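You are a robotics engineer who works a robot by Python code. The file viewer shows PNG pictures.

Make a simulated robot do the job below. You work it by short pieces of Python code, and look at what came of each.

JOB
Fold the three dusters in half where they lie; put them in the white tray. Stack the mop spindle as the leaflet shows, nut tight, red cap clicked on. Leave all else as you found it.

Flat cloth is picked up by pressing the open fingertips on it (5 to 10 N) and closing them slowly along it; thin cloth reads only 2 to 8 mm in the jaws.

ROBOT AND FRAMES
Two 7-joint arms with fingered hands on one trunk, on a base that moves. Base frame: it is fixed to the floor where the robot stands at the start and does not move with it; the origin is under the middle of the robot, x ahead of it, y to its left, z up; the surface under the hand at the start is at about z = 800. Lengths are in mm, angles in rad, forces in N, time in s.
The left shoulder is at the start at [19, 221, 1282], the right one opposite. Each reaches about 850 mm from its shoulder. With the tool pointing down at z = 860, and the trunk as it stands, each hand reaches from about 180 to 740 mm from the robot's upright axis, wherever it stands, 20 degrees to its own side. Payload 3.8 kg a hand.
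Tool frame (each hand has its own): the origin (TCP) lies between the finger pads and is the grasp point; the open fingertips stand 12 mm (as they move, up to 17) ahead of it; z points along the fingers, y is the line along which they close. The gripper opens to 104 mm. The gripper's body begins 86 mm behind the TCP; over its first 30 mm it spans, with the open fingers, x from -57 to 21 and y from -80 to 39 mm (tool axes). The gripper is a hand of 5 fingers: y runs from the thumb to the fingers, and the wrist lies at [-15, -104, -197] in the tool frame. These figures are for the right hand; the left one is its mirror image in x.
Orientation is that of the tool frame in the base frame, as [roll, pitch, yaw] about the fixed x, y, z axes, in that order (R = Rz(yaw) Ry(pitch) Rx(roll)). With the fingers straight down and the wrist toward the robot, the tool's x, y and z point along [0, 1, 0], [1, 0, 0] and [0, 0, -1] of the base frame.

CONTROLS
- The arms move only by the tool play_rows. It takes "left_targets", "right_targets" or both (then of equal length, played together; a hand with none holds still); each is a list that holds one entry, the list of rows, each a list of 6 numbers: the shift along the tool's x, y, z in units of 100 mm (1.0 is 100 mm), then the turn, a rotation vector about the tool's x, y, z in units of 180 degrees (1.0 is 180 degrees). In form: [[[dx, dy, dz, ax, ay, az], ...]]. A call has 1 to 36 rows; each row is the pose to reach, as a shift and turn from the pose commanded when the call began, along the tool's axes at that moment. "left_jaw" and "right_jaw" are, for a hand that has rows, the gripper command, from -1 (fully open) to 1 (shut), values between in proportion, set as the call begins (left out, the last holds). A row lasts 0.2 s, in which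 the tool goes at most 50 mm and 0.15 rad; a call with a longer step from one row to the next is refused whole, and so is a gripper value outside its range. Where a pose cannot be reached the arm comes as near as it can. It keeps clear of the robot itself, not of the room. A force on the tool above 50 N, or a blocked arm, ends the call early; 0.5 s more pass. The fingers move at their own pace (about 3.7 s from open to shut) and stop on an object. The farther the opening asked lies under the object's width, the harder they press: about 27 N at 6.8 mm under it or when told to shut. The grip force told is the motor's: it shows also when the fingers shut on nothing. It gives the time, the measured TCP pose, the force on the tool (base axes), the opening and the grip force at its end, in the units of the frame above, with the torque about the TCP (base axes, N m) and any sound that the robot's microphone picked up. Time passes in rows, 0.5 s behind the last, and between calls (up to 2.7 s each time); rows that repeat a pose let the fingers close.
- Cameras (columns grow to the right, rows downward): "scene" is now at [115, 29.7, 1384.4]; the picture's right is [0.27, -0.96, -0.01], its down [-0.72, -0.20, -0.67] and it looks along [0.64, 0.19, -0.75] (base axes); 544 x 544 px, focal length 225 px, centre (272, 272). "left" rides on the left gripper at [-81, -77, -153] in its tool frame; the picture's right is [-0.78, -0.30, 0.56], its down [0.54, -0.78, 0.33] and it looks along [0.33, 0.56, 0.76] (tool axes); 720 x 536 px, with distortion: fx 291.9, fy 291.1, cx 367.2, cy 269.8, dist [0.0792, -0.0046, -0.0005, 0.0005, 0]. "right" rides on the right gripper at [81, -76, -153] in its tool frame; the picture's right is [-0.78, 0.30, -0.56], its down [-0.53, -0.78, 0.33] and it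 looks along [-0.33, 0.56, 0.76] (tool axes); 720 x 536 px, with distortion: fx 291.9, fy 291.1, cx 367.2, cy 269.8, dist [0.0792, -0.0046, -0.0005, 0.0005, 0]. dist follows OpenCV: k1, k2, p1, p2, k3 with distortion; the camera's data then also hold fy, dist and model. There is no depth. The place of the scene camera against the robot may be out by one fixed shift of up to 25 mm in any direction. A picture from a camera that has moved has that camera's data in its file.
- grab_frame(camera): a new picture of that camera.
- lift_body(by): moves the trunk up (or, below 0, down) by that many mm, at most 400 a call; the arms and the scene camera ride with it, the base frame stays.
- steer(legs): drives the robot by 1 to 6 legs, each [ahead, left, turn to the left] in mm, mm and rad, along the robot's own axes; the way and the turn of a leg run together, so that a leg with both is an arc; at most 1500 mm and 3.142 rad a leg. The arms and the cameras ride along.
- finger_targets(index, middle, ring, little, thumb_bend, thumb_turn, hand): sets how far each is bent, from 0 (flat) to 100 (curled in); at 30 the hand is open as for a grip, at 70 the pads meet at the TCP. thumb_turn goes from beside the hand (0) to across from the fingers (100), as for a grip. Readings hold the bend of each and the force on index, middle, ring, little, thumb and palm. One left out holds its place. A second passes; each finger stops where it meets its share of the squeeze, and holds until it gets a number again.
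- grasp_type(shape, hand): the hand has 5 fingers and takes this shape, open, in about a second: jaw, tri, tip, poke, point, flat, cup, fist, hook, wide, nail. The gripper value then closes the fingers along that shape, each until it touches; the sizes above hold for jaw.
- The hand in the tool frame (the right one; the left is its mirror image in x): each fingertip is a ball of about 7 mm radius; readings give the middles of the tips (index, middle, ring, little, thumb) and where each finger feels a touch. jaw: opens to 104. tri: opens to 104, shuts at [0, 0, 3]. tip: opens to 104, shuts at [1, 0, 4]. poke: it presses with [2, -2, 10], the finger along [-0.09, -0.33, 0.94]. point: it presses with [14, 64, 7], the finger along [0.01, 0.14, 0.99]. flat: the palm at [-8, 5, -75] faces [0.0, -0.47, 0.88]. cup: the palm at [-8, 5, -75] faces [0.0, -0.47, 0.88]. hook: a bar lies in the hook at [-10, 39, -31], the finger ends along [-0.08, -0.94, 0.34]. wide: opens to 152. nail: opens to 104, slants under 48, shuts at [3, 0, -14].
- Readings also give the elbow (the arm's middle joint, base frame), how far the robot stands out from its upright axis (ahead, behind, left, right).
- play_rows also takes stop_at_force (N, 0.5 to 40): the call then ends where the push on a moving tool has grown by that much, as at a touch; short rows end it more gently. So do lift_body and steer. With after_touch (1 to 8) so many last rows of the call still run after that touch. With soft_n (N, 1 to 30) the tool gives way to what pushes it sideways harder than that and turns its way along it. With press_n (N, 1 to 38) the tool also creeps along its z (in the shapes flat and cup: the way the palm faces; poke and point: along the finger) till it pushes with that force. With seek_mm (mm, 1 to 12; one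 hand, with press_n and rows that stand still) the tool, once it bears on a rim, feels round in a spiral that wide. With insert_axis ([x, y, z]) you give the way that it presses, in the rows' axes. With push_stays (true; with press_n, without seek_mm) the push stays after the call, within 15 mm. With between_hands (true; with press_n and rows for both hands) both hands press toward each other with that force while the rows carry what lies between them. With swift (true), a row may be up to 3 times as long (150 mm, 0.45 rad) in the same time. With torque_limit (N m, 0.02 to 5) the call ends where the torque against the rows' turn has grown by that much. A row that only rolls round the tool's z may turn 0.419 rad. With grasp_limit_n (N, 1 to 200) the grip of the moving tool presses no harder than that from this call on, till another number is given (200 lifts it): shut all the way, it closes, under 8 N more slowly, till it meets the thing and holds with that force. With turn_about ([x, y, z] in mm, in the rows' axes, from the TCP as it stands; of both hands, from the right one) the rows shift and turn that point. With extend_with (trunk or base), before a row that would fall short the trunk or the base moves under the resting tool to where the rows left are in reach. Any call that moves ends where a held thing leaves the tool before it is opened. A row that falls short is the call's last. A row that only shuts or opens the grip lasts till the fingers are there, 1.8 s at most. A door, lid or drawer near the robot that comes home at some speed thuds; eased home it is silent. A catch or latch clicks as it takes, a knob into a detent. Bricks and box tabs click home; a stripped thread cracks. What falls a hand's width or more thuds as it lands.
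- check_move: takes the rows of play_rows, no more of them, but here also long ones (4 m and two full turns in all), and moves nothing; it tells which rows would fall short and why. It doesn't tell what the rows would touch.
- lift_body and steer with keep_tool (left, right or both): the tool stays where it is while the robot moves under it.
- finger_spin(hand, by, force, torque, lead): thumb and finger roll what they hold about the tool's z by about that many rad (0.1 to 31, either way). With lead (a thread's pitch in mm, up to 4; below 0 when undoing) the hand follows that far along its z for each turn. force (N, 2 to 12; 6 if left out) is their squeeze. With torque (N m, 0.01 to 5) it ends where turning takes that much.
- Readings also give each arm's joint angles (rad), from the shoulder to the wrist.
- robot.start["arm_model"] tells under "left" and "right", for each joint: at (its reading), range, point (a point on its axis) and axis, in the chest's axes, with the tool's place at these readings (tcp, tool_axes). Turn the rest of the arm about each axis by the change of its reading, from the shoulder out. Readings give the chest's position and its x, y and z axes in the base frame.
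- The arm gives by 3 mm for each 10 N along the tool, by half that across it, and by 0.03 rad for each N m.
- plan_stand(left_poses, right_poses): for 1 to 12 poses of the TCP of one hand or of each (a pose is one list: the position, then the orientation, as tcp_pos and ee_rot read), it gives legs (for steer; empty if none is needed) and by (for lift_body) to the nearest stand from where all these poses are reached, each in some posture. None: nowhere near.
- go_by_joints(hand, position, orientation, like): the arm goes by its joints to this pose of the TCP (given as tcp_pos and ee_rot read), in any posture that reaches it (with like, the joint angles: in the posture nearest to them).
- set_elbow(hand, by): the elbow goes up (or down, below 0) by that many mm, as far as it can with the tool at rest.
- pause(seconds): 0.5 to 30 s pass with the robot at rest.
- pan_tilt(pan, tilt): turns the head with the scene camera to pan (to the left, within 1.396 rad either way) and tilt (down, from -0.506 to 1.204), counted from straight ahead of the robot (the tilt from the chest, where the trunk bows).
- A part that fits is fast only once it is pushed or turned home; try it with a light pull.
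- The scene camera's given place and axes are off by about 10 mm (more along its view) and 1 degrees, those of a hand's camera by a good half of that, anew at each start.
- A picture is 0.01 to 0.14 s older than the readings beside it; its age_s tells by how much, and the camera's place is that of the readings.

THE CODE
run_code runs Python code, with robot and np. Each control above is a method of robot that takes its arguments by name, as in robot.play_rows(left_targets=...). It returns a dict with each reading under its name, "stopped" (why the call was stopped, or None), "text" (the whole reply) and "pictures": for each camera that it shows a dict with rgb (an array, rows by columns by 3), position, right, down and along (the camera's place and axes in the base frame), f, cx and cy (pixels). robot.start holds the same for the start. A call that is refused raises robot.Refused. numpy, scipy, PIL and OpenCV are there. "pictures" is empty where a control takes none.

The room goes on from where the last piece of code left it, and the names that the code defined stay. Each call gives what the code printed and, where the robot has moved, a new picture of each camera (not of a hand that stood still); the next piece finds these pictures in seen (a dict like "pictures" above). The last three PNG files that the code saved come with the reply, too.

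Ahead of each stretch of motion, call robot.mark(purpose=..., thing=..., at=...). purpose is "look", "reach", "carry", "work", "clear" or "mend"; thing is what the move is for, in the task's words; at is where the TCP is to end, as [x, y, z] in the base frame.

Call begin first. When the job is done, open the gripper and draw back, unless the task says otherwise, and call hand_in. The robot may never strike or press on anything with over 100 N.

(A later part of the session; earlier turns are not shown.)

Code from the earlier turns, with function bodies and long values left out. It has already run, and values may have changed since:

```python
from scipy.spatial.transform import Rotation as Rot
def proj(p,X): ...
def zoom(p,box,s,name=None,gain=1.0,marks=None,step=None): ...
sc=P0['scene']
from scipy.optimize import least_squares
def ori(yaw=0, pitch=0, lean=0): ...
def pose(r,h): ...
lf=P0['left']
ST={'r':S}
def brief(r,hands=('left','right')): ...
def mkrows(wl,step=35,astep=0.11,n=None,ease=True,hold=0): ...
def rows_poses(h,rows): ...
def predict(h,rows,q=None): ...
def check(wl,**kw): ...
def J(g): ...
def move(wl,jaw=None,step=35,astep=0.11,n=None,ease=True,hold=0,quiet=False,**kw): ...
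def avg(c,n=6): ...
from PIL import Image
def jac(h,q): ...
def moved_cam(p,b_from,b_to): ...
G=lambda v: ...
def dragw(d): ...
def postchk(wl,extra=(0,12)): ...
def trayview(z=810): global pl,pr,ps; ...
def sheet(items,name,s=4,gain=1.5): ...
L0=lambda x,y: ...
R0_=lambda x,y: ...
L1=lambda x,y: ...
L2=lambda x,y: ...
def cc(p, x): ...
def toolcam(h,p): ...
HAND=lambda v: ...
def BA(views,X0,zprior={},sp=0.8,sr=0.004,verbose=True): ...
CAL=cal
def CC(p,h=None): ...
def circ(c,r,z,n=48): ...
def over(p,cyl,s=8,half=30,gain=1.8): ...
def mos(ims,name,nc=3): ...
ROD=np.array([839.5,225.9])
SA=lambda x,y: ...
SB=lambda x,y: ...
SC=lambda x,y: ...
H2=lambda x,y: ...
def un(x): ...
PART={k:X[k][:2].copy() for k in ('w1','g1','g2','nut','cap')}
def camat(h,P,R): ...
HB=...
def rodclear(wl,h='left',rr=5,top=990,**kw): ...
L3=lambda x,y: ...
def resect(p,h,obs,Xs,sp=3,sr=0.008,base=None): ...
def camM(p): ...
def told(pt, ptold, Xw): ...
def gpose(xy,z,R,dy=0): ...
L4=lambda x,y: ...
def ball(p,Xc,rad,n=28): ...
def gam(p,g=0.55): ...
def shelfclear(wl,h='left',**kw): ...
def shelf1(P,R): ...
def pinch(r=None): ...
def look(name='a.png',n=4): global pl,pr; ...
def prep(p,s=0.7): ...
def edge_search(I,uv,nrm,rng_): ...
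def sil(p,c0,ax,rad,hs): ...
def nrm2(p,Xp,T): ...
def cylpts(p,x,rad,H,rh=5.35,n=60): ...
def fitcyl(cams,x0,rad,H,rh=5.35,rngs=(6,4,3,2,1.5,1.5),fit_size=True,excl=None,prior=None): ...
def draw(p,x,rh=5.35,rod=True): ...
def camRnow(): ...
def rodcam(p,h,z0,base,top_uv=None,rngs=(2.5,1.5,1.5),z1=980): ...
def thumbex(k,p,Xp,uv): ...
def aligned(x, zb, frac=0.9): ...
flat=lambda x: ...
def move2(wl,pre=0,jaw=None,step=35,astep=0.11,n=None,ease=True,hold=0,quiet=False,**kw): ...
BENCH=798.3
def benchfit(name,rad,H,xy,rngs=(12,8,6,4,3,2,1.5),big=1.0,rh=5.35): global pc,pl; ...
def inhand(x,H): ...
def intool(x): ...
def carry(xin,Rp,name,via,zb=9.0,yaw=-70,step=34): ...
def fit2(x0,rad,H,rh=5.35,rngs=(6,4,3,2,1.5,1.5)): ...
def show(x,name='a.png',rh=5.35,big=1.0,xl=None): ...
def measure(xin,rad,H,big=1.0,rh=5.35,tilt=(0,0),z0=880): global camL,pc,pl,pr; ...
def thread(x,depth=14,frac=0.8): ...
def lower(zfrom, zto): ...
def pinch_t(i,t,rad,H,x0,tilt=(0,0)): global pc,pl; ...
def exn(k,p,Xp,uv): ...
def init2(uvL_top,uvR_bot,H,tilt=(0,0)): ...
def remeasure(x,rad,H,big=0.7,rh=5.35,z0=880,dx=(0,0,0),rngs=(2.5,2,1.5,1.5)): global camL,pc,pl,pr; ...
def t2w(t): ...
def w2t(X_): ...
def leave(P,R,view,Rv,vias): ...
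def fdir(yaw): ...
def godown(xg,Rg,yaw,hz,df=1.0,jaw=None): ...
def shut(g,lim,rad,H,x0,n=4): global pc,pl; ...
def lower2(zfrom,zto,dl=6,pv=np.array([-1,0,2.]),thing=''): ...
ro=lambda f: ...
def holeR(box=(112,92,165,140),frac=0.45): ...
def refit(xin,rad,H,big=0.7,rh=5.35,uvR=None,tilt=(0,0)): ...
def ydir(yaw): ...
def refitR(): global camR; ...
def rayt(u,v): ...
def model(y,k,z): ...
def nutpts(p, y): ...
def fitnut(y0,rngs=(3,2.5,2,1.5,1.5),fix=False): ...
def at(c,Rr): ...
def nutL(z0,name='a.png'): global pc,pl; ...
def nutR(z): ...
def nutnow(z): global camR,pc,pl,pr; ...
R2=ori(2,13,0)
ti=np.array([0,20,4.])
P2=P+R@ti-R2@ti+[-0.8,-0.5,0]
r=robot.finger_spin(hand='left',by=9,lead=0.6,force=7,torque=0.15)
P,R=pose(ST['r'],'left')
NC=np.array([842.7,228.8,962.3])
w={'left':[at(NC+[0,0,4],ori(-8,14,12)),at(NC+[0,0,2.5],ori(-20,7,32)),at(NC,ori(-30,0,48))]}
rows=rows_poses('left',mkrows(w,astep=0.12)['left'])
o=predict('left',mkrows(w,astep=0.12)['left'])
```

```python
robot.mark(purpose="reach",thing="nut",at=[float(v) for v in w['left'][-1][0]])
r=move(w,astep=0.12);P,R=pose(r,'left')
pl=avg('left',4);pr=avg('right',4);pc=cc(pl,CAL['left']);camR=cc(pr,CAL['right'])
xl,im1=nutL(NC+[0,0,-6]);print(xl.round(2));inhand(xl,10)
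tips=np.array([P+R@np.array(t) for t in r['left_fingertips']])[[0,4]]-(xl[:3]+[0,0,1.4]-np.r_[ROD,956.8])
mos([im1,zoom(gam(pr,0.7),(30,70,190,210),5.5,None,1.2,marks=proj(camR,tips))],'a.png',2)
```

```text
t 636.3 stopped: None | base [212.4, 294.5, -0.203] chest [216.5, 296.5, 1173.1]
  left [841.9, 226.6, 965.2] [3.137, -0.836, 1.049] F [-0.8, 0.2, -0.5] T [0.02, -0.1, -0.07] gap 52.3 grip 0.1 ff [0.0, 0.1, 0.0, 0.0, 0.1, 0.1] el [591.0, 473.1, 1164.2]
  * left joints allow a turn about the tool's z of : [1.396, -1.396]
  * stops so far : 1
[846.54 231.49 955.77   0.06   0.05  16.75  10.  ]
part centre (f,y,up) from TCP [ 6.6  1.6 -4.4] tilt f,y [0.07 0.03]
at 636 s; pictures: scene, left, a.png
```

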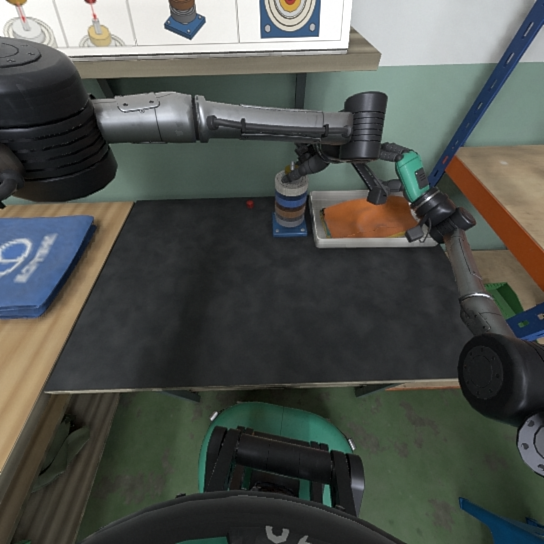

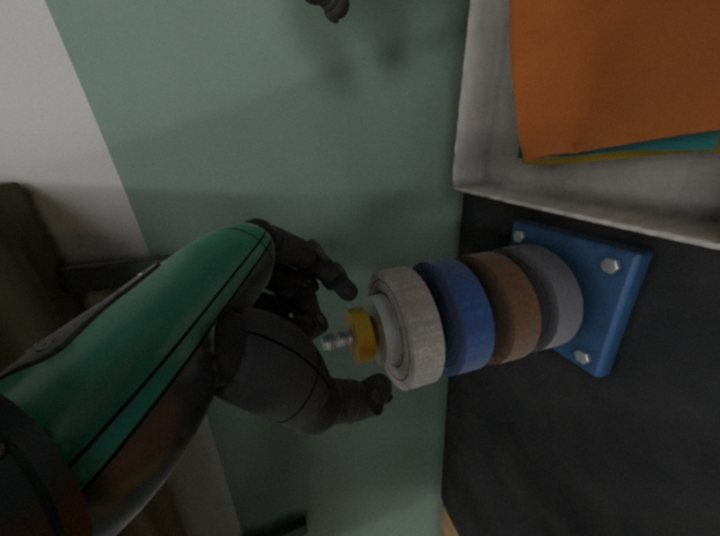

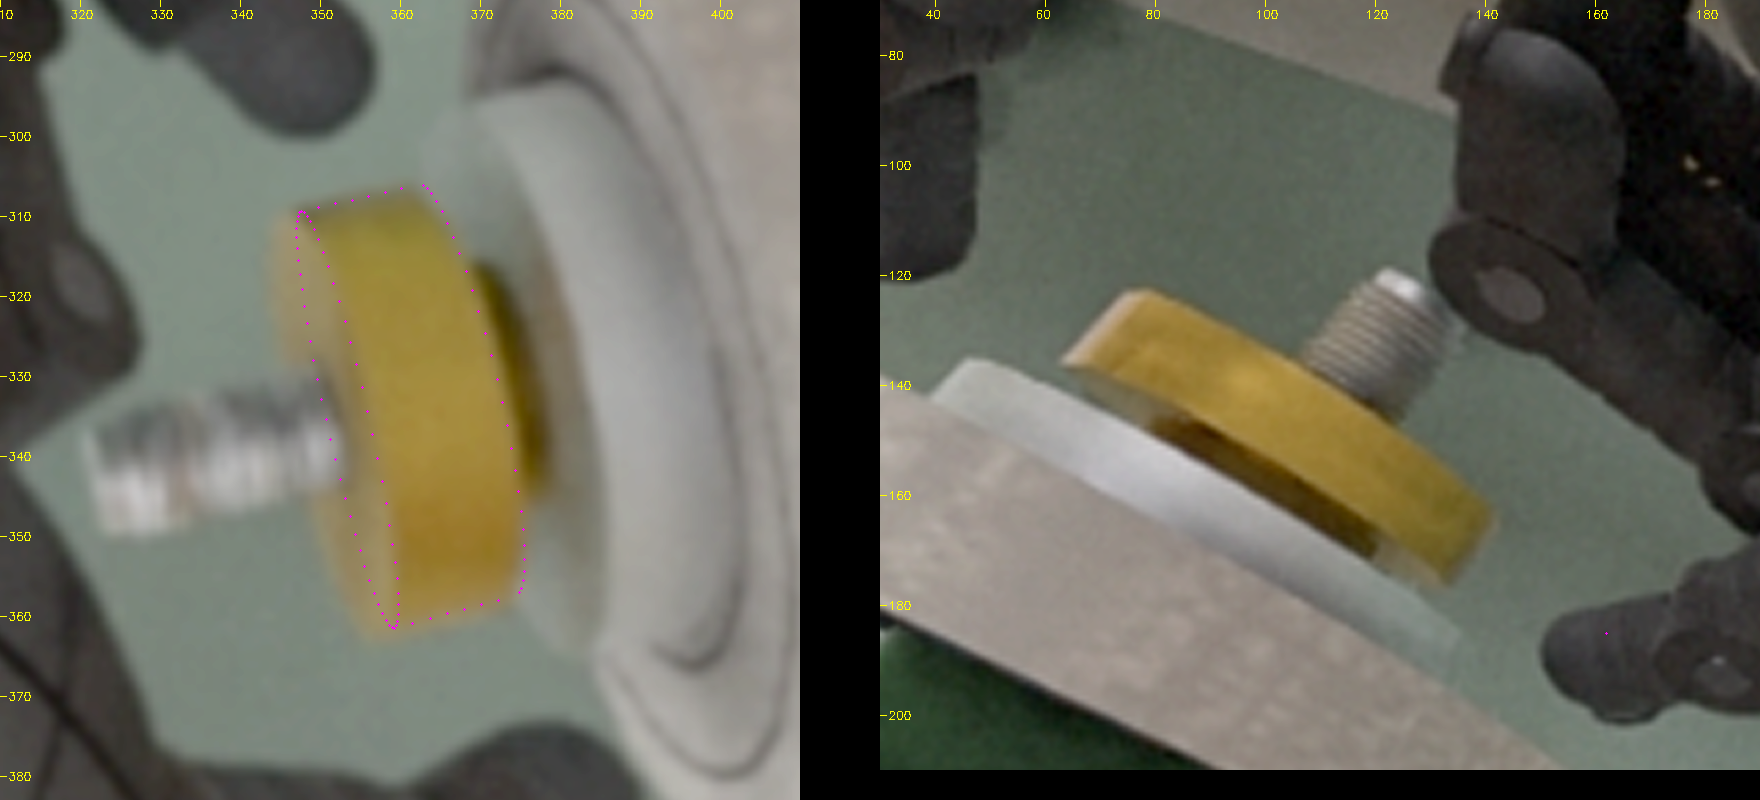

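```python
xl=fitcyl([pc],np.r_[843.5,228.5,957.3,0,0],16.75,10,0,rngs=(2.5,2,1.5),fit_size=False,prior=lambda x:x[3:5]/0.01,excl=thumbex);inhand(xl,10)
robot.mark(purpose="work",thing="nut",at=[float(v) for v in P])
r=brief(robot.play_rows(left_targets=[[[0]*6]*5],left_jaw=1,grasp_limit_n=24),('left',));print(r['left_fingertips'])
pl=avg('left',3);pc=cc(pl,CAL['left']);zoom(gam(pl,0.6),(310,280,420,390),7,'a.png',1.3)
```

```text
part centre (f,y,up) from TCP [ 5.3  0.9 -2.7] tilt f,y [-0.02 -0.01]
t 638.6 stopped: None | base [212.4, 294.5, -0.203] chest [216.4, 296.5, 1173.1]
  left [841.7, 226.5, 964.8] [3.136, -0.834, 1.047] F [-1.7, 1.8, -0.4] T [-0.02, -0.09, -0.2] gap 23.8 grip 23.9 ff [22.5, 0.0, 0.0, 0.0, 24.1, 0.1] el [591.0, 473.1, 1164.2]
  * left_mean force : [-1.13, 0.84, -0.35]
  * left_touch : [[1.1, 16.4, 3.9], None, None, None, [-0.1, -15.8, 1.8]]
  * right_mean force : [-1.58, 0.32, 1.74]
  * left joints allow a turn about the tool's z of : [1.396, -1.396]
  * stops so far : 1
[[0.1, 18.7, 3.7], [9.3, -3.1, -57.1], [24.6, -7.1, -64.0], [35.8, -6.6, -69.0], [0.8, -21.5, 2.9]]
at 639 s; pictures: scene, left, a.png
```

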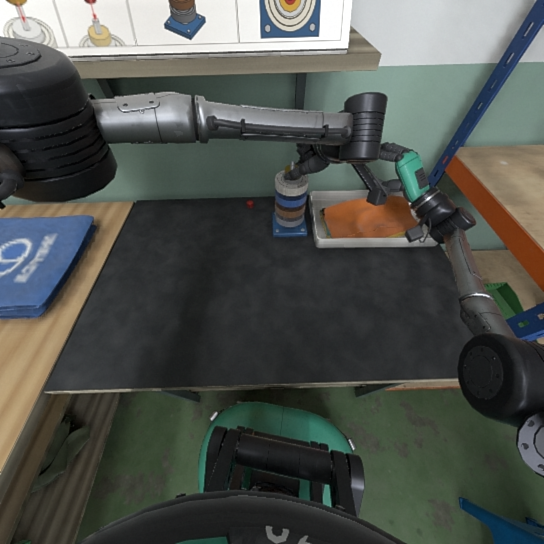

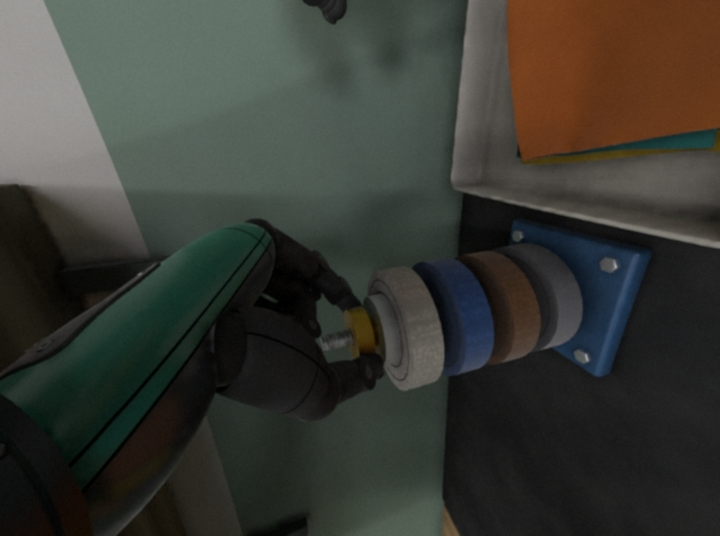

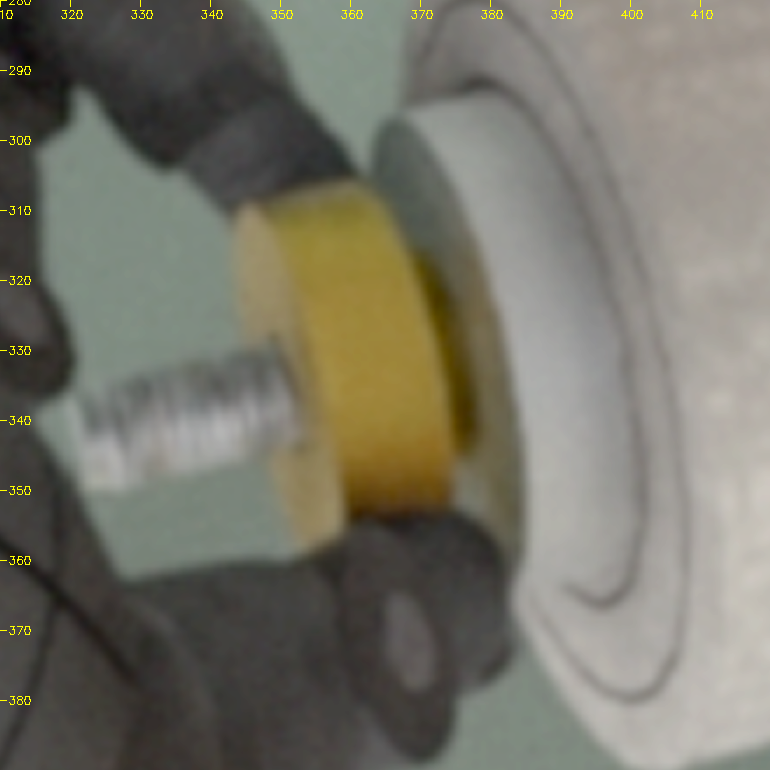

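```python
def twist(ang,st,lim,pv=(0.5,0,3.8)):
    P,R=pose(ST['r'],'left');a=R.T@np.array([0,0,-1.]);n=int(round(ang/st))
    rows=[[0,0,0]+list(a*st*(k+1)/np.pi) for k in range(n)]
    r=brief(robot.play_rows(left_targets=[rows],turn_about=list(pv),torque_limit=lim),('left',));R2=pose(r,'left')[1]
    print('turned',Rot.from_matrix(R2@R.T).as_rotvec().round(3),r['left_fingertips']);return r
p_before=pl
r=twist(0.85,0.05,0.5)
pl=avg('left',3);pr=avg('right',3);mos([zoom(gam(pl,0.6),(310,280,420,390),7,None,1.3),zoom(gam(pr,0.7),(30,80,170,210),5.5,None,1.2)],'a.png',2)
```

```text
t 643.2 stopped: stopped in row 12 (left hand): the torque grew by the amount asked; the commanded pose is now the measured one | base [212.4, 294.4, -0.203] chest [216.3, 296.1, 1172.5]
  left [840.0, 229.0, 964.4] [-3.134, -0.834, 0.509] F [-2.4, 1.3, -1.4] T [-0.07, -0.12, 0.34] gap 24.4 grip 24.3 ff [23.8, 0.0, 0.0, 0.0, 25.5, 0.0] el [586.9, 563.1, 1178.0]
  * left_touch : [[-1.2, 17.0, 3.1], None, None, None, [-1.6, -14.9, 2.9]]
  * left joints allow a turn about the tool's z of : [2.094, -2.618]
  * stops so far : 1
  * stopped in row 12 (left hand) : the torque grew by the amount asked; the commanded pose is now the measured one
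turned [ 0.01  0.01 -0.53] [[-0.4, 20.2, 4.1], [9.1, -2.0, -58.4], [25.6, -4.2, -65.8], [36.9, -5.7, -71.0], [-1.9, -18.8, 2.7]]
at 643 s; pictures: scene, left, a.png
```

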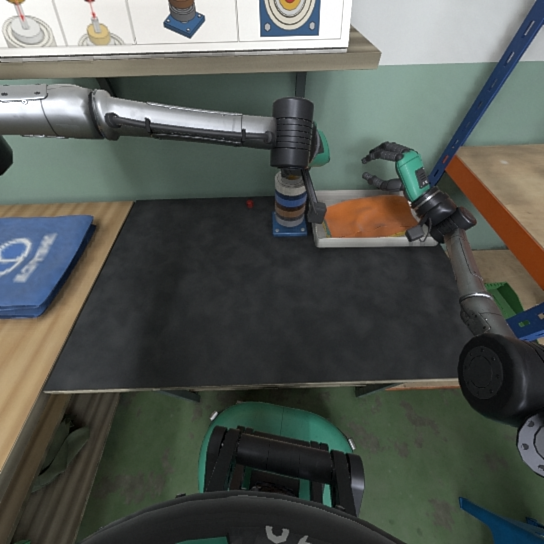

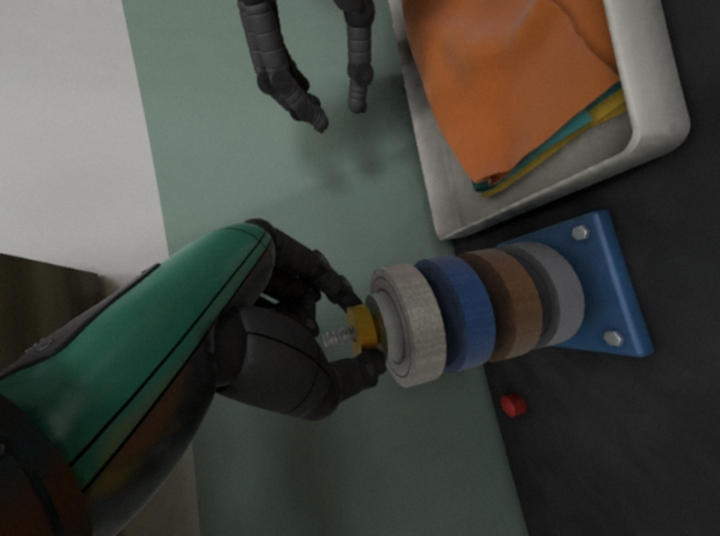

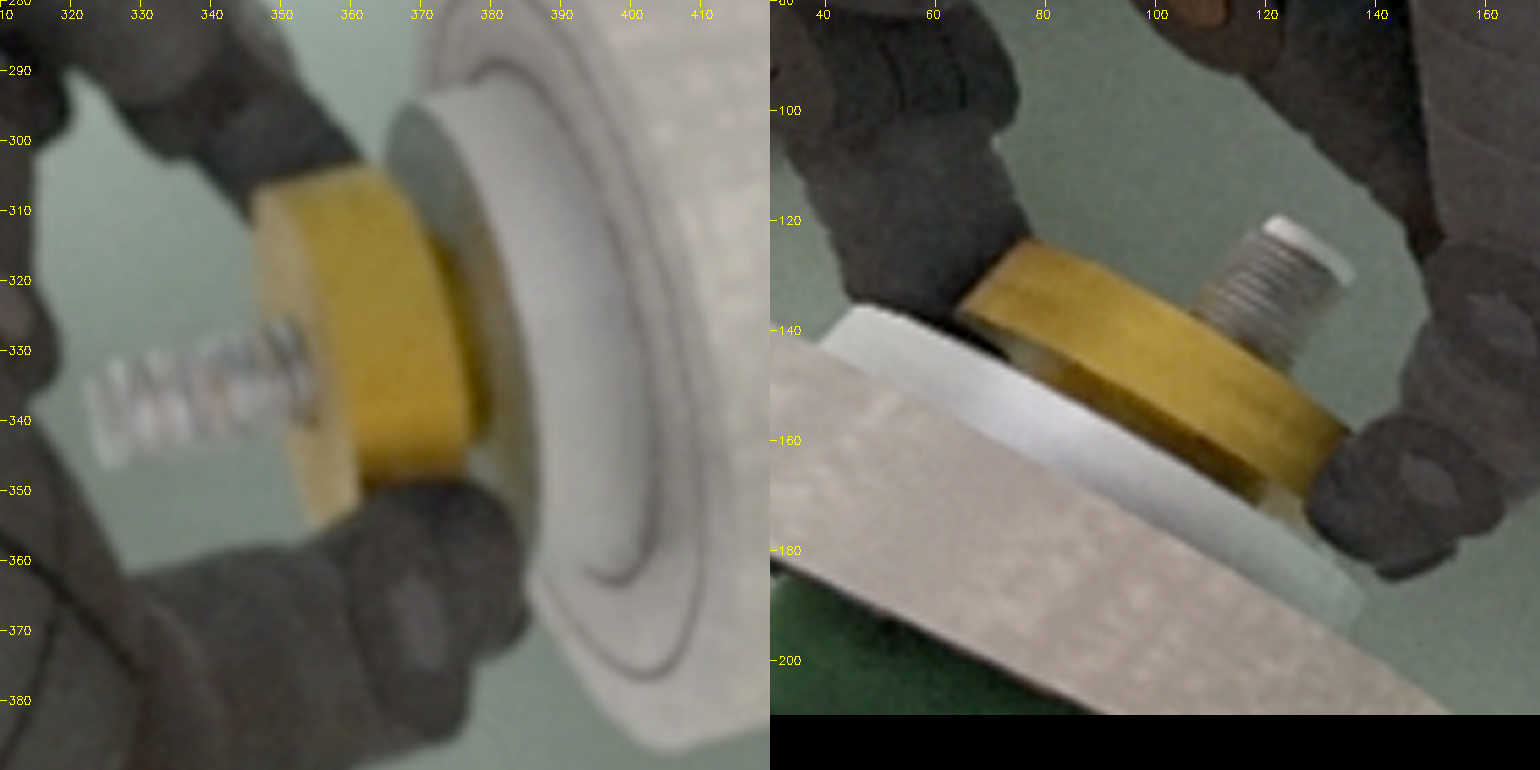

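```python
for k in ('lf','s1','sc'):
    print(k,globals()[k]['rgb'].shape,globals()[k]['position'],globals()[k]['along'])
zoom(lf,(0,0,544,544) if lf['rgb'].shape[0]==544 else (0,0,720,536),2,'a.png',1.0)
```

```text
lf (536, 720, 3) [ 235.2  263.7 1134.1] [ 0.56  0.33 -0.76]
s1 (544, 544, 3) [ 289.7  184.7 1380.8] [ 0.64 -0.03 -0.77]
sc (544, 544, 3) [ 115.    29.7 1384.4] [ 0.64  0.19 -0.75]
at 643 s; pictures: a.png
```

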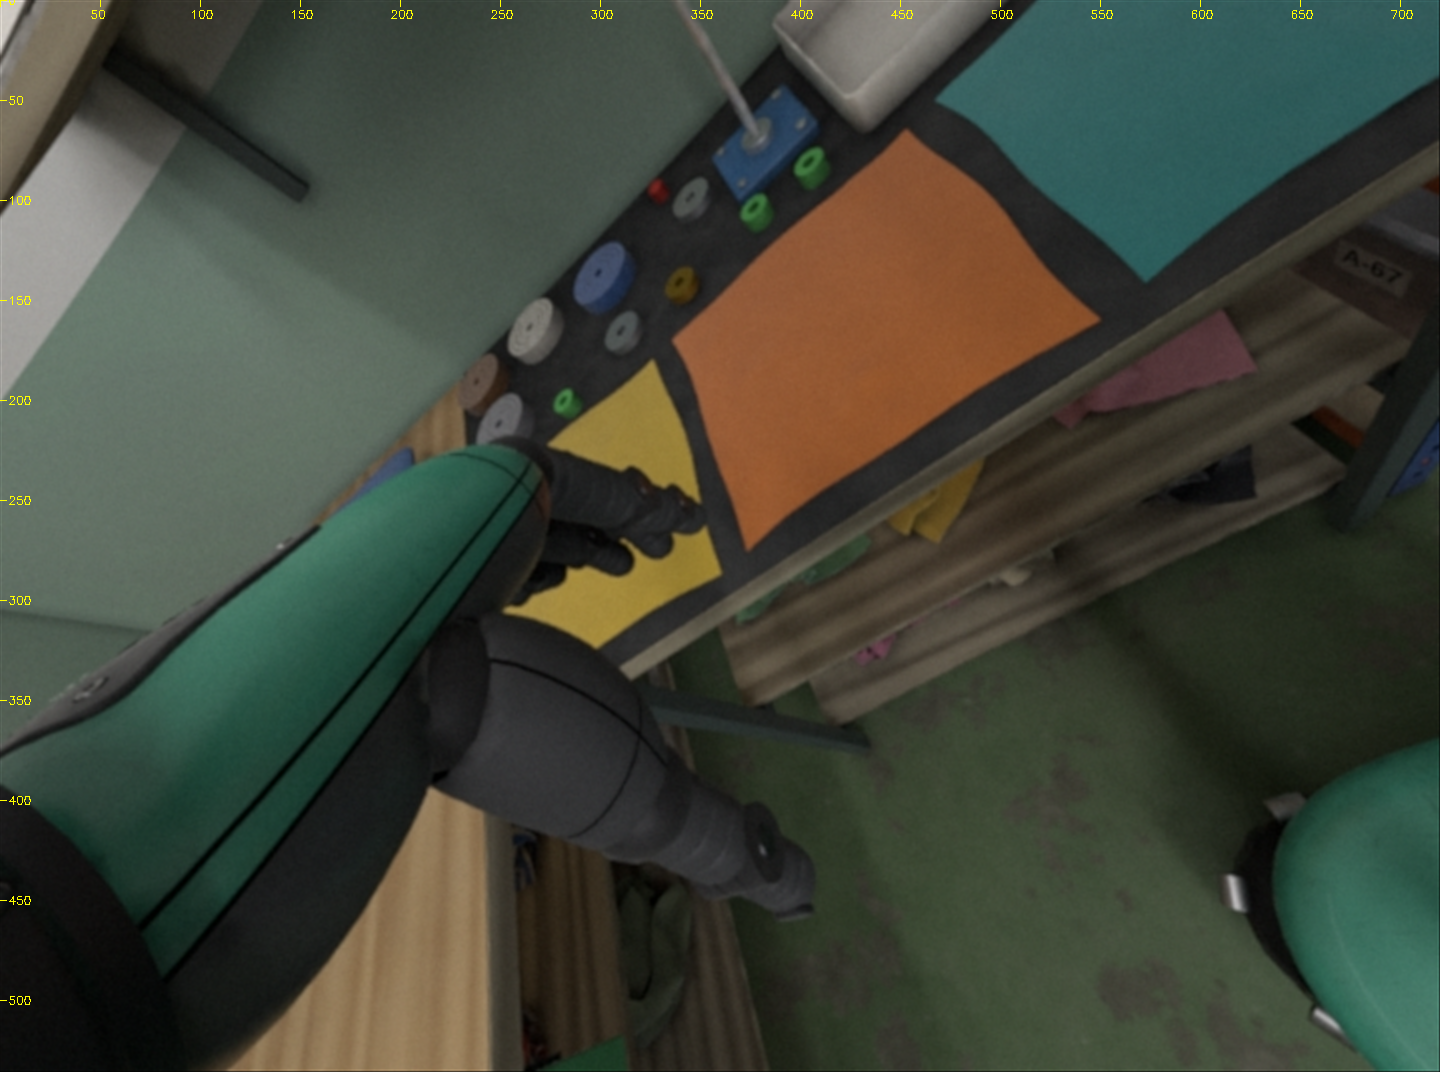

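```python
import os,glob
print(sorted(glob.glob('*.png'))[:60])
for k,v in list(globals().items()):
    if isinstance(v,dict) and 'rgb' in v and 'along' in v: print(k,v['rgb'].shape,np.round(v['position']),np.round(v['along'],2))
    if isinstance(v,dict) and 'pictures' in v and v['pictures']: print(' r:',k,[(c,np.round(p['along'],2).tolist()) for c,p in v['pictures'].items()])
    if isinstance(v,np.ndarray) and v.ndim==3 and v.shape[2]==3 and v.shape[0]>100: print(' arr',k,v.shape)
```

```text
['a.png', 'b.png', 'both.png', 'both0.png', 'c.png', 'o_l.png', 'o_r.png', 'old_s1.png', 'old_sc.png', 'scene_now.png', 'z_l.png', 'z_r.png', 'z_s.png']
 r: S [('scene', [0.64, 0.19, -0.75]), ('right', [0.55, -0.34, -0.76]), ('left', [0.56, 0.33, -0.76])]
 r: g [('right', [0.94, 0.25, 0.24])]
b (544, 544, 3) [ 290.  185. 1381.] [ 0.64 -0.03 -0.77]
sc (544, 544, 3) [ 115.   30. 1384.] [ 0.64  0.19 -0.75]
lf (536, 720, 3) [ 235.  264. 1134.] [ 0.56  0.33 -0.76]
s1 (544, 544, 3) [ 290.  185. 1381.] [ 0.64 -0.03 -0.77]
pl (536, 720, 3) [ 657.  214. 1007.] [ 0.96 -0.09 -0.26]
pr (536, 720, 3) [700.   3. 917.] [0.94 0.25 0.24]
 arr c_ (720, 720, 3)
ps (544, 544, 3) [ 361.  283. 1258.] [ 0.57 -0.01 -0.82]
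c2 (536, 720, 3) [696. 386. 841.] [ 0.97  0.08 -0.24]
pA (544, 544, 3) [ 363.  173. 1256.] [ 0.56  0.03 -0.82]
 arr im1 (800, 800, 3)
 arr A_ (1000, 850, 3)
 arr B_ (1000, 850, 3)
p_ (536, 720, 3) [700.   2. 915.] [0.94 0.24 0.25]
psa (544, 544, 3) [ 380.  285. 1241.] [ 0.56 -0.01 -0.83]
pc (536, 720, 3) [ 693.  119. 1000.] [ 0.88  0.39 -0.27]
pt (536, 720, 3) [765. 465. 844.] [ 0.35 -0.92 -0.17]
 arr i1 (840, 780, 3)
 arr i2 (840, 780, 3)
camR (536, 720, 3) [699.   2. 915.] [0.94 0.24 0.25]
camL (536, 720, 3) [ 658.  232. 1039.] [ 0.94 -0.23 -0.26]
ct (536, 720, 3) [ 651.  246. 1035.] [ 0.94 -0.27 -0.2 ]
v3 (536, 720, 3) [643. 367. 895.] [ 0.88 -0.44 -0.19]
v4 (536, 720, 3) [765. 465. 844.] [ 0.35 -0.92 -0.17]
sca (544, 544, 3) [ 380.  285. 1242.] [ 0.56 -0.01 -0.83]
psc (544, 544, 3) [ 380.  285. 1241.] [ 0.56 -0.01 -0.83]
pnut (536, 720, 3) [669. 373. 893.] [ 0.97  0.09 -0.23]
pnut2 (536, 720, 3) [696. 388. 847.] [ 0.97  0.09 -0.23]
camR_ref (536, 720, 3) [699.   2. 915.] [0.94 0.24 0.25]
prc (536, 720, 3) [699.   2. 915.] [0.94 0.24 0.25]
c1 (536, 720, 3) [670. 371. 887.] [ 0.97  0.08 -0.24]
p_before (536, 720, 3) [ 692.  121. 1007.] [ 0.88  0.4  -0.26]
at 643 s; pictures: none, as the robot has not moved
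```

```python
ps=avg('scene',4)
mos([zoom(sc,(150,0,470,130),5,None,0.9),zoom(ps,(0,0,320,80),5,None,0.9)],'a.png',1)
for f_ in ('z_s.png','c.png','o_l.png'): print(f_,Image.open(f_).size)
Image.open('z_s.png').save('b.png')
```

```text
z_s.png (1000, 800)
c.png (1200, 720)
o_l.png (960, 660)
at 643 s; pictures: a.png, b.png
```

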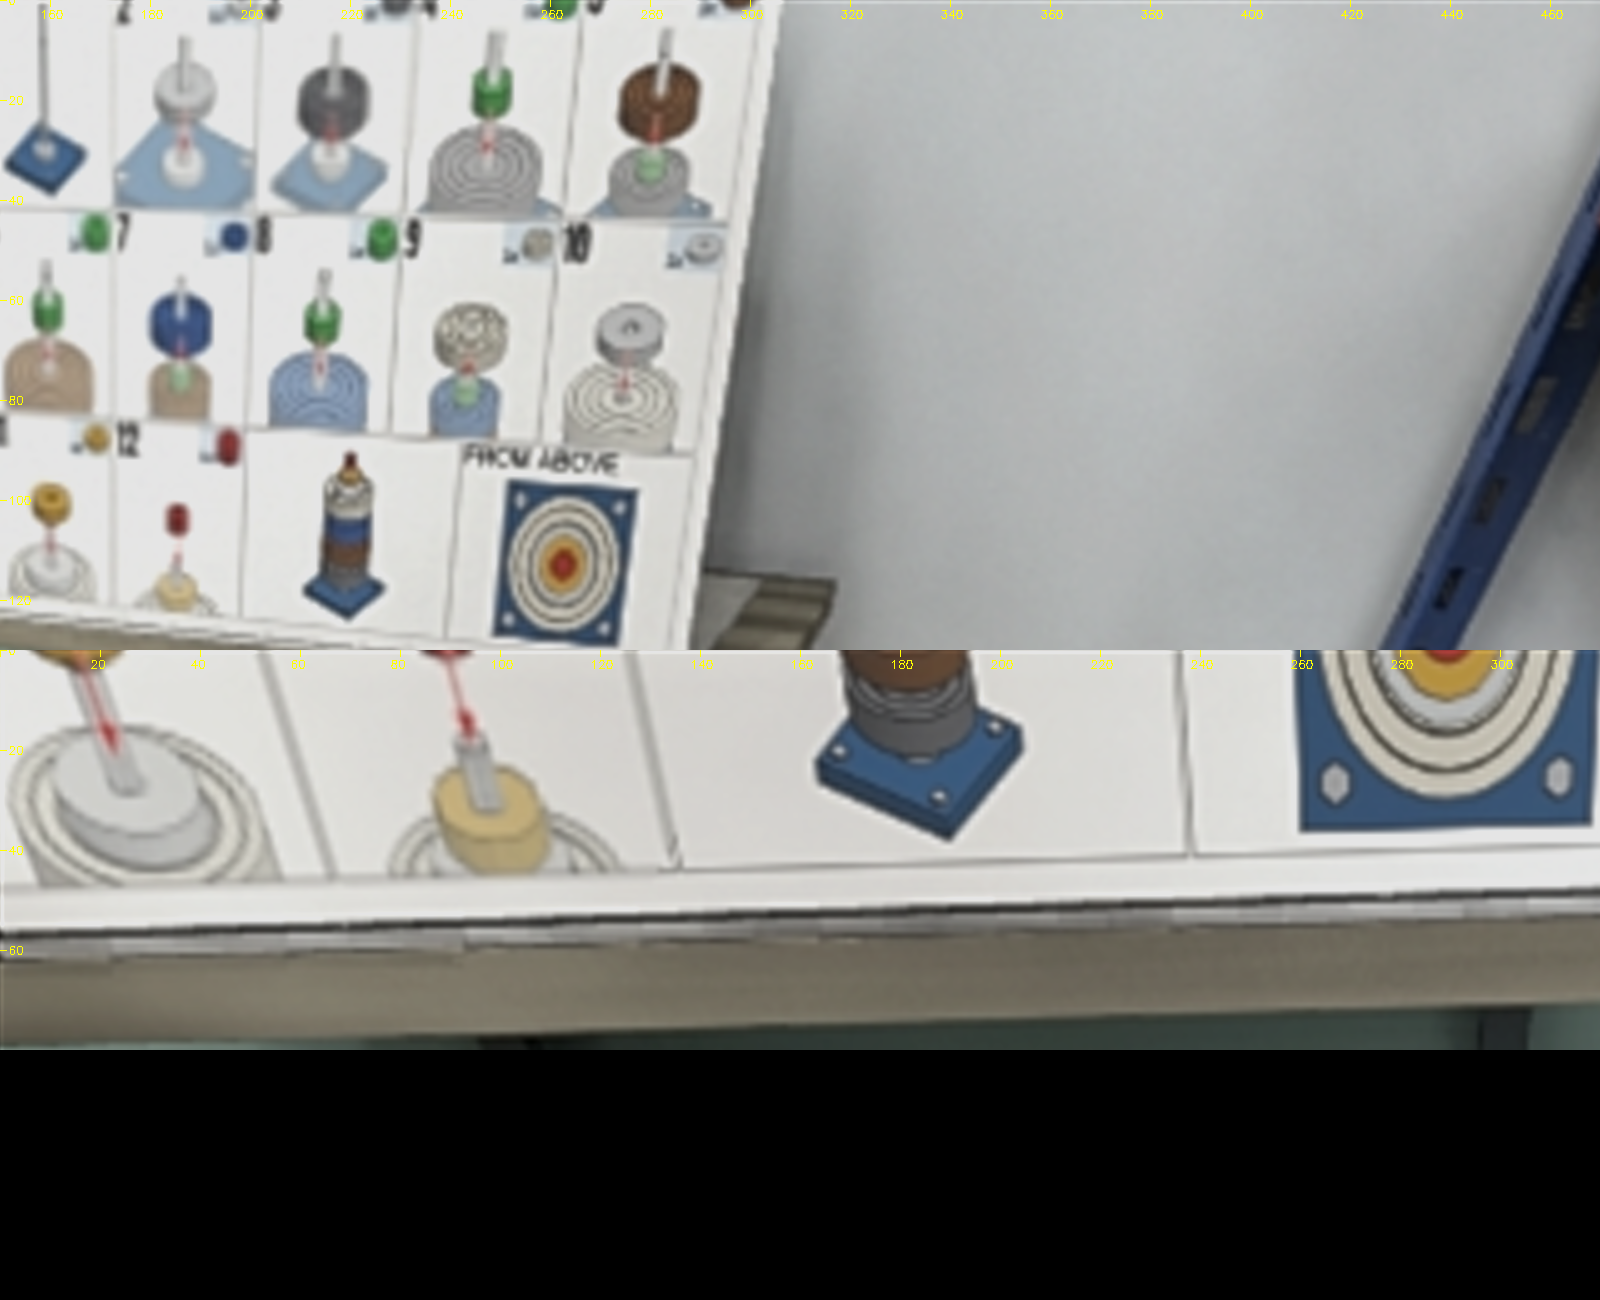

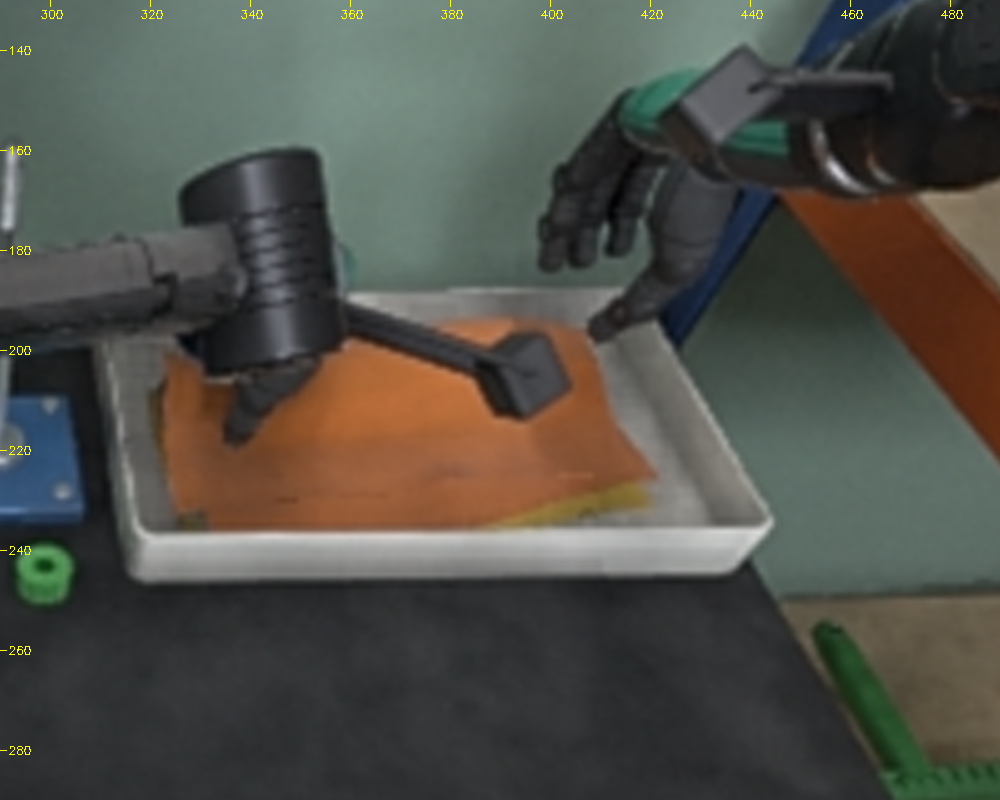

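```python
prA=pr;r=twist(0.36,0.03,0.22,pv=(-0.5,1,4.5))
pl=avg('left',3);pr=avg('right',4);mos([zoom(gam(prA,0.7),(50,105,150,195),8,None,1.2),zoom(gam(pr,0.7),(50,105,150,195),8,None,1.2)],'a.png',2)
```

```text
t 647.9 stopped: stopped in row 12 (left hand): the torque grew by the amount asked; the commanded pose is now the measured one | base [212.6, 294.3, -0.203] chest [218.9, 295.4, 1172.4]
  left [846.7, 227.5, 964.9] [3.131, -0.845, 0.231] F [13.2, -5.2, -0.2] T [-0.12, 0.01, -0.11] gap 20.5 grip 24.4 ff [19.0, 0.0, 0.1, 0.1, 17.8, 0.1] el [576.1, 603.1, 1176.9]
  * left_touch : [[-2.5, 13.1, 2.2], None, None, None, [6.2, -5.8, -7.1]]
  * left joints allow a turn about the tool's z of : [3.142, -3.491]
  * stops so far : 1
  * stopped in row 12 (left hand) : the torque grew by the amount asked; the commanded pose is now the measured one
turned [-0.01 -0.01 -0.29] [[-1.3, 16.0, 3.5], [9.1, -2.0, -58.4], [25.6, -4.2, -65.8], [36.9, -5.7, -71.0], [8.1, -7.3, -0.8]]
at 648 s; pictures: scene, left, a.png
```

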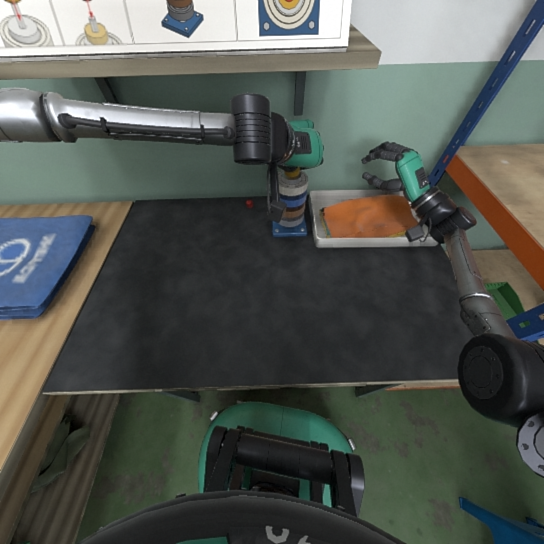

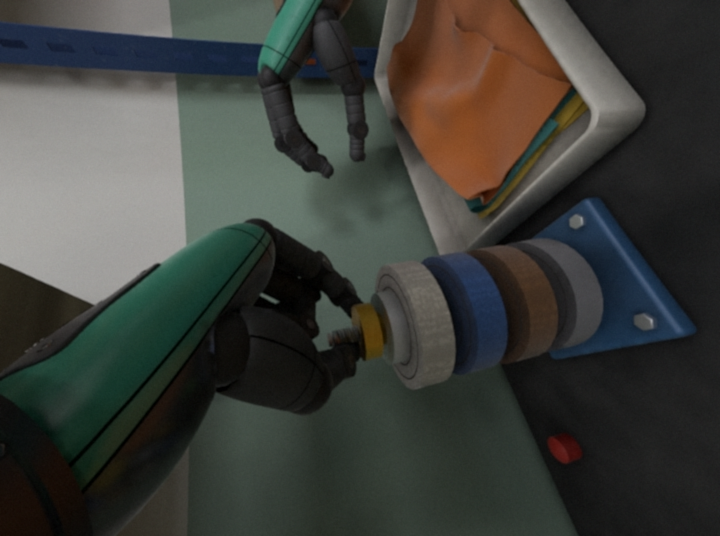

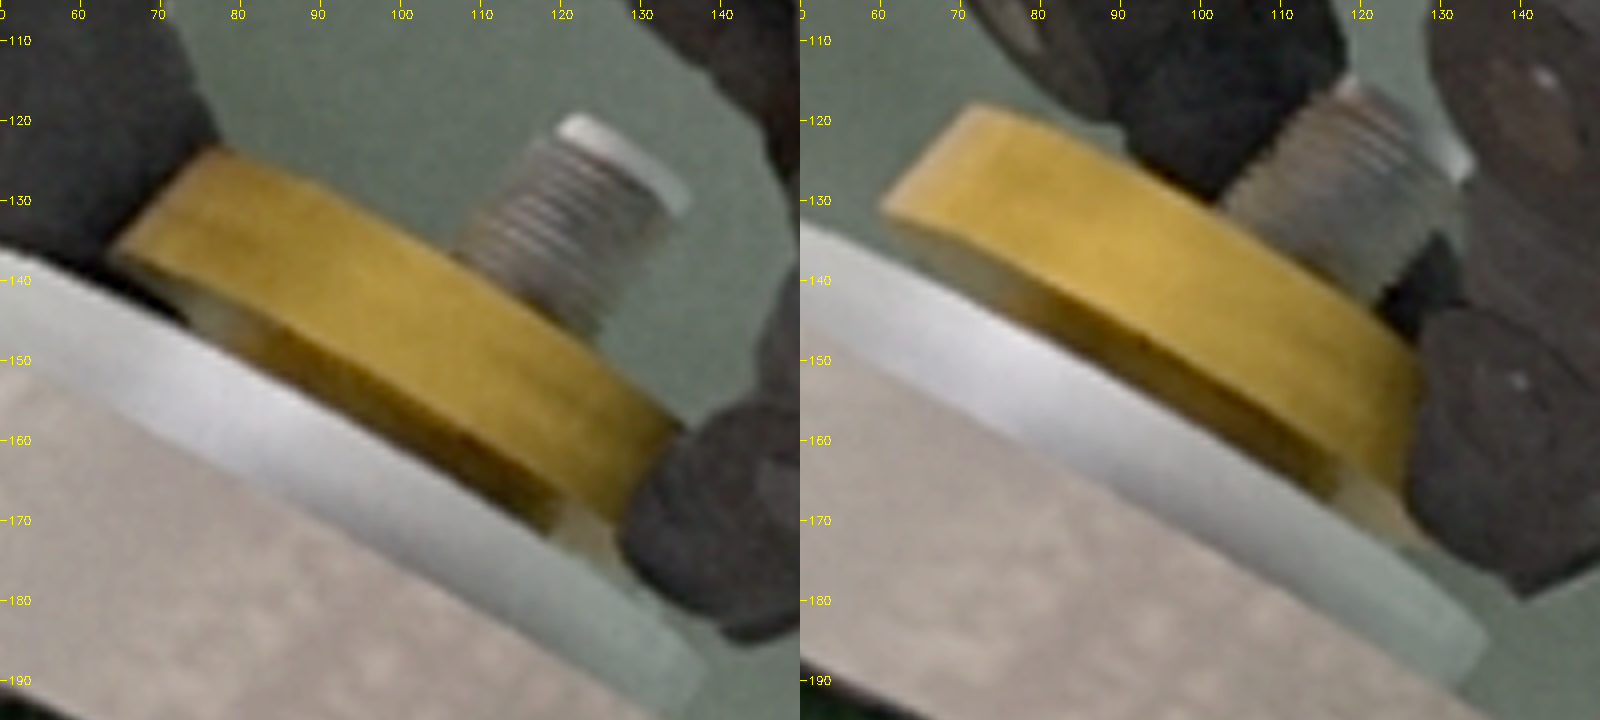

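```python
P,R=pose(ST['r'],'left');Rg=ori(-80,0,50);Pg=gpose(PART['cap']+[0,3.5],BENCH+9.5,Rg);view=Pg+[-14,-2,30]
w={'left':[(P+[-24,-3,4],R),(P+[-62,0,10],R),([778,295,965],Rg),([828,345,912],Rg),(view,Rg)]}
rows=rows_poses('left',mkrows(w,step=28)['left'])
def stackclear(P_,R_):
    H_=P_+HB@R_.T;return float(np.hypot(np.maximum(0,np.hypot(*(H_[:,:2]-ROD).T)-38.5),np.maximum(0,H_[:,2]-943)).min())
print([round(stackclear(*q)) for q in rows],round(stackclear(Pg,Rg)));check(w,step=28)
robot.mark(purpose="clear",thing="nut",at=[float(v) for v in P+[-62,0,10]])
r=brief(robot.play_rows(left_targets=[[[0]*6]*3],left_jaw=J(44),grasp_limit_n=12),('left',));print(r['left_fingertips'])
pr=avg('right',5);pl=avg('left',3);camR=cc(pr,CAL['right']);mos([zoom(gam(pl,0.6),(310,280,420,390),7,None,1.3),zoom(gam(pr,0.7),(30,90,160,210),6.5,None,1.2)],'a.png',2)
```

```text
[1, 3, 8, 23, 26, 27, 25, 30, 27, 28, 27, 25, 23, 20, 16, 13, 12, 12] 21
18 rows; every row is in reach
left fingertips at the last pose, as now bent (base frame): [[904.0, 324.0, 836.0], [861.0, 334.0, 884.0], [866.0, 337.0, 901.0], [870.0, 338.0, 913.0], [904.0, 347.0, 847.0]]
  left maxerr 0.0 q [ 1.51  0.78 -1.88  1.5   0.29 -0.34  0.25] elbow [ 557.  641. 1119.] post 479
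t 651.0 stopped: None | base [212.4, 294.5, -0.203] chest [216.7, 296.5, 1172.4]
  left [849.9, 227.0, 967.9] [3.121, -0.845, 0.228] F [-0.3, 0.6, -1.3] T [-0.11, -0.15, -0.06] gap 44.9 grip 0.0 ff [0.0, 0.1, 0.0, 0.0, 0.0, 0.1] el [576.0, 601.9, 1177.0]
  * left_mean force : [0.79, 0.5, -1.45]
  * right_mean force : [-1.59, 0.23, 1.82]
  * left joints allow a turn about the tool's z of : [2.967, -3.491]
  * stops so far : 1
[[0.4, 28.9, 3.8], [9.0, -2.9, -47.3], [24.4, -6.8, -56.1], [35.9, -7.9, -62.2], [0.5, -30.0, 3.3]]
at 651 s; pictures: scene, left, a.png
```

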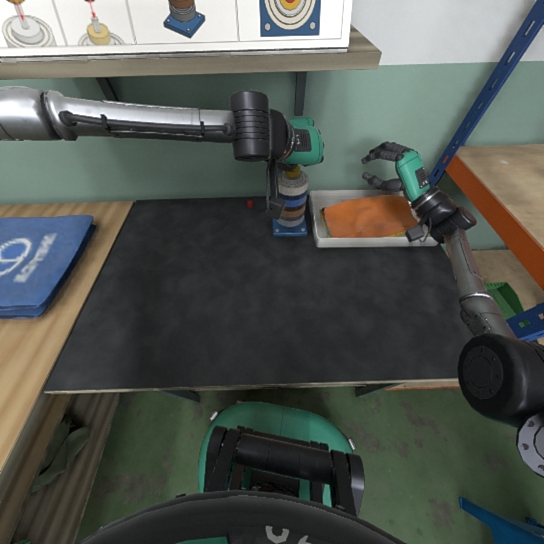

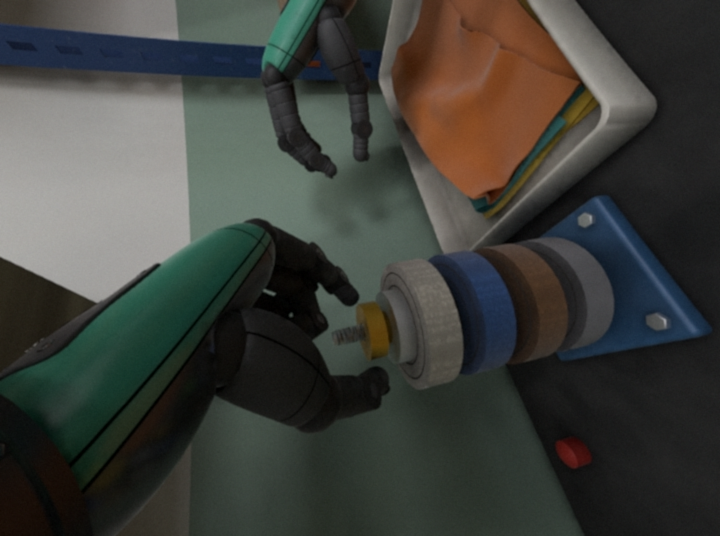

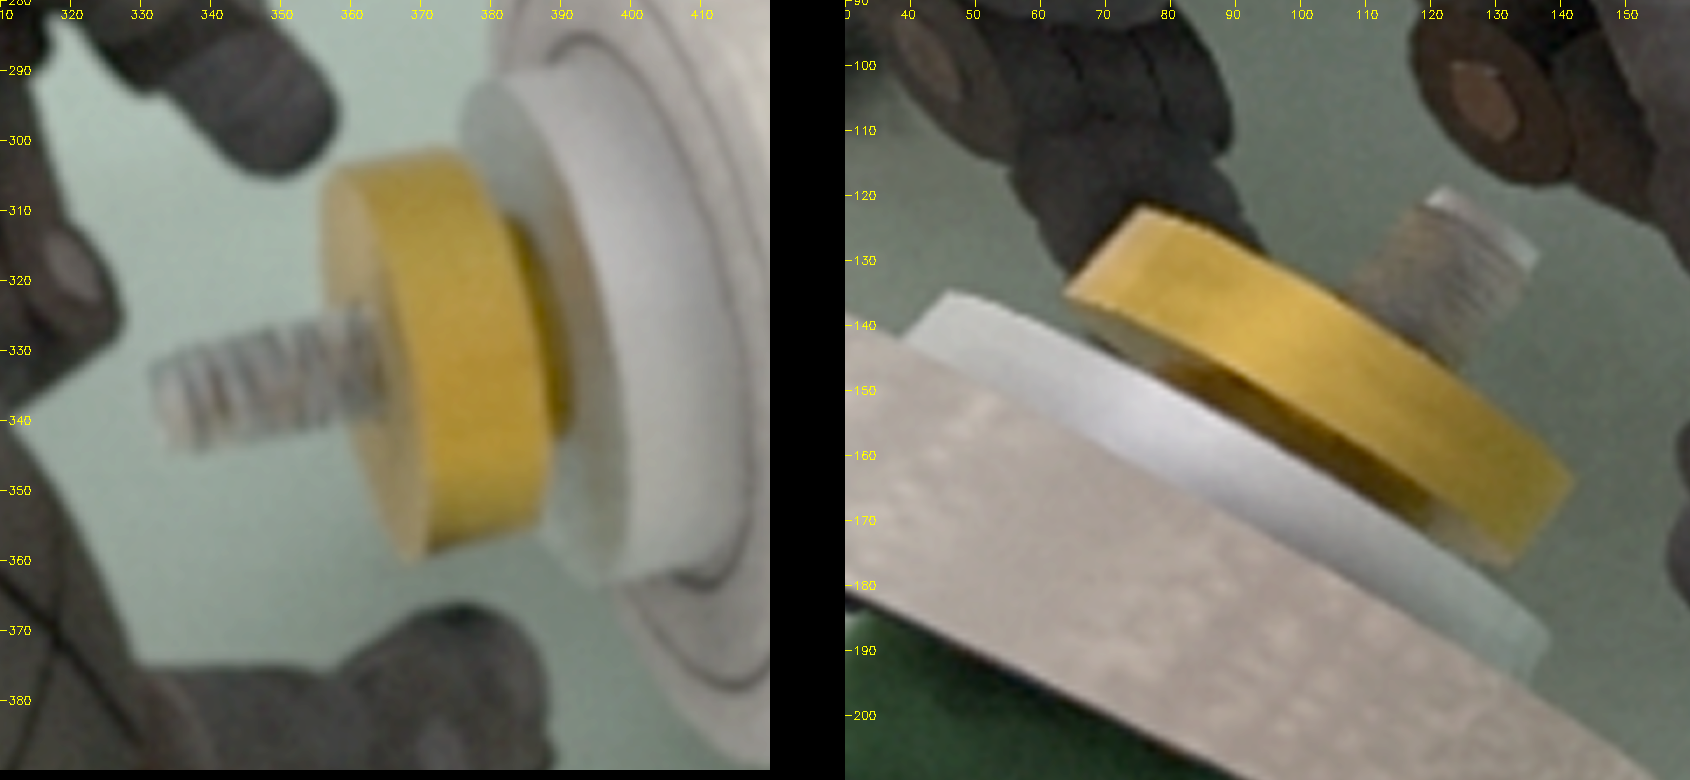

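```python
yn,dd,mk=nutR(952);print('nut bottom',yn[2].round(2),dd.round(2))
I=prep(camR);ex=np.array([0.85,-0.53,0]);q=np.array([0,952.])
def wpts(q):
    a=np.linspace(0,2*np.pi,120,endpoint=False);Rr=np.c_[np.cos(a),np.sin(a),0*a];Xp=np.r_[ROD,q[1]]+ex*q[0]+22.2*Rr;e=camR['position']-Xp;e/=np.linalg.norm(e,axis=1)[:,None]
    V=(e*Rr).sum(1)>0.05;return Xp[V],np.cross([0,0,1],Rr)[V]
for rg in (3,2,1.5):
    Xp,T=wpts(q);n0=len(Xp);uv,n=nrm2(camR,Xp,T);d,g=edge_search(I,uv,n,rg);tg=uv+d[:,None]*n;q0=q.copy()
    q=least_squares(lambda q: np.r_[np.minimum(g/0.8,1)*((proj(camR,Xp+ex*(q[0]-q0[0])+[0,0,q[1]-q0[1]])-tg)*n).sum(1),(q[0]-dd[0])/0.5],q,loss='cauchy',f_scale=0.5).x
print('washer top',q.round(2))
zoom(gam(pr,0.7),(30,110,150,210),8,'a.png',1.2,marks=np.vstack([mk,proj(camR,wpts(q)[0])]))
```

```text
nut bottom 951.7 [-0.55 -0.3  -0.  ]
washer top [ -0.19 951.53]
at 651 s; pictures: a.png
```

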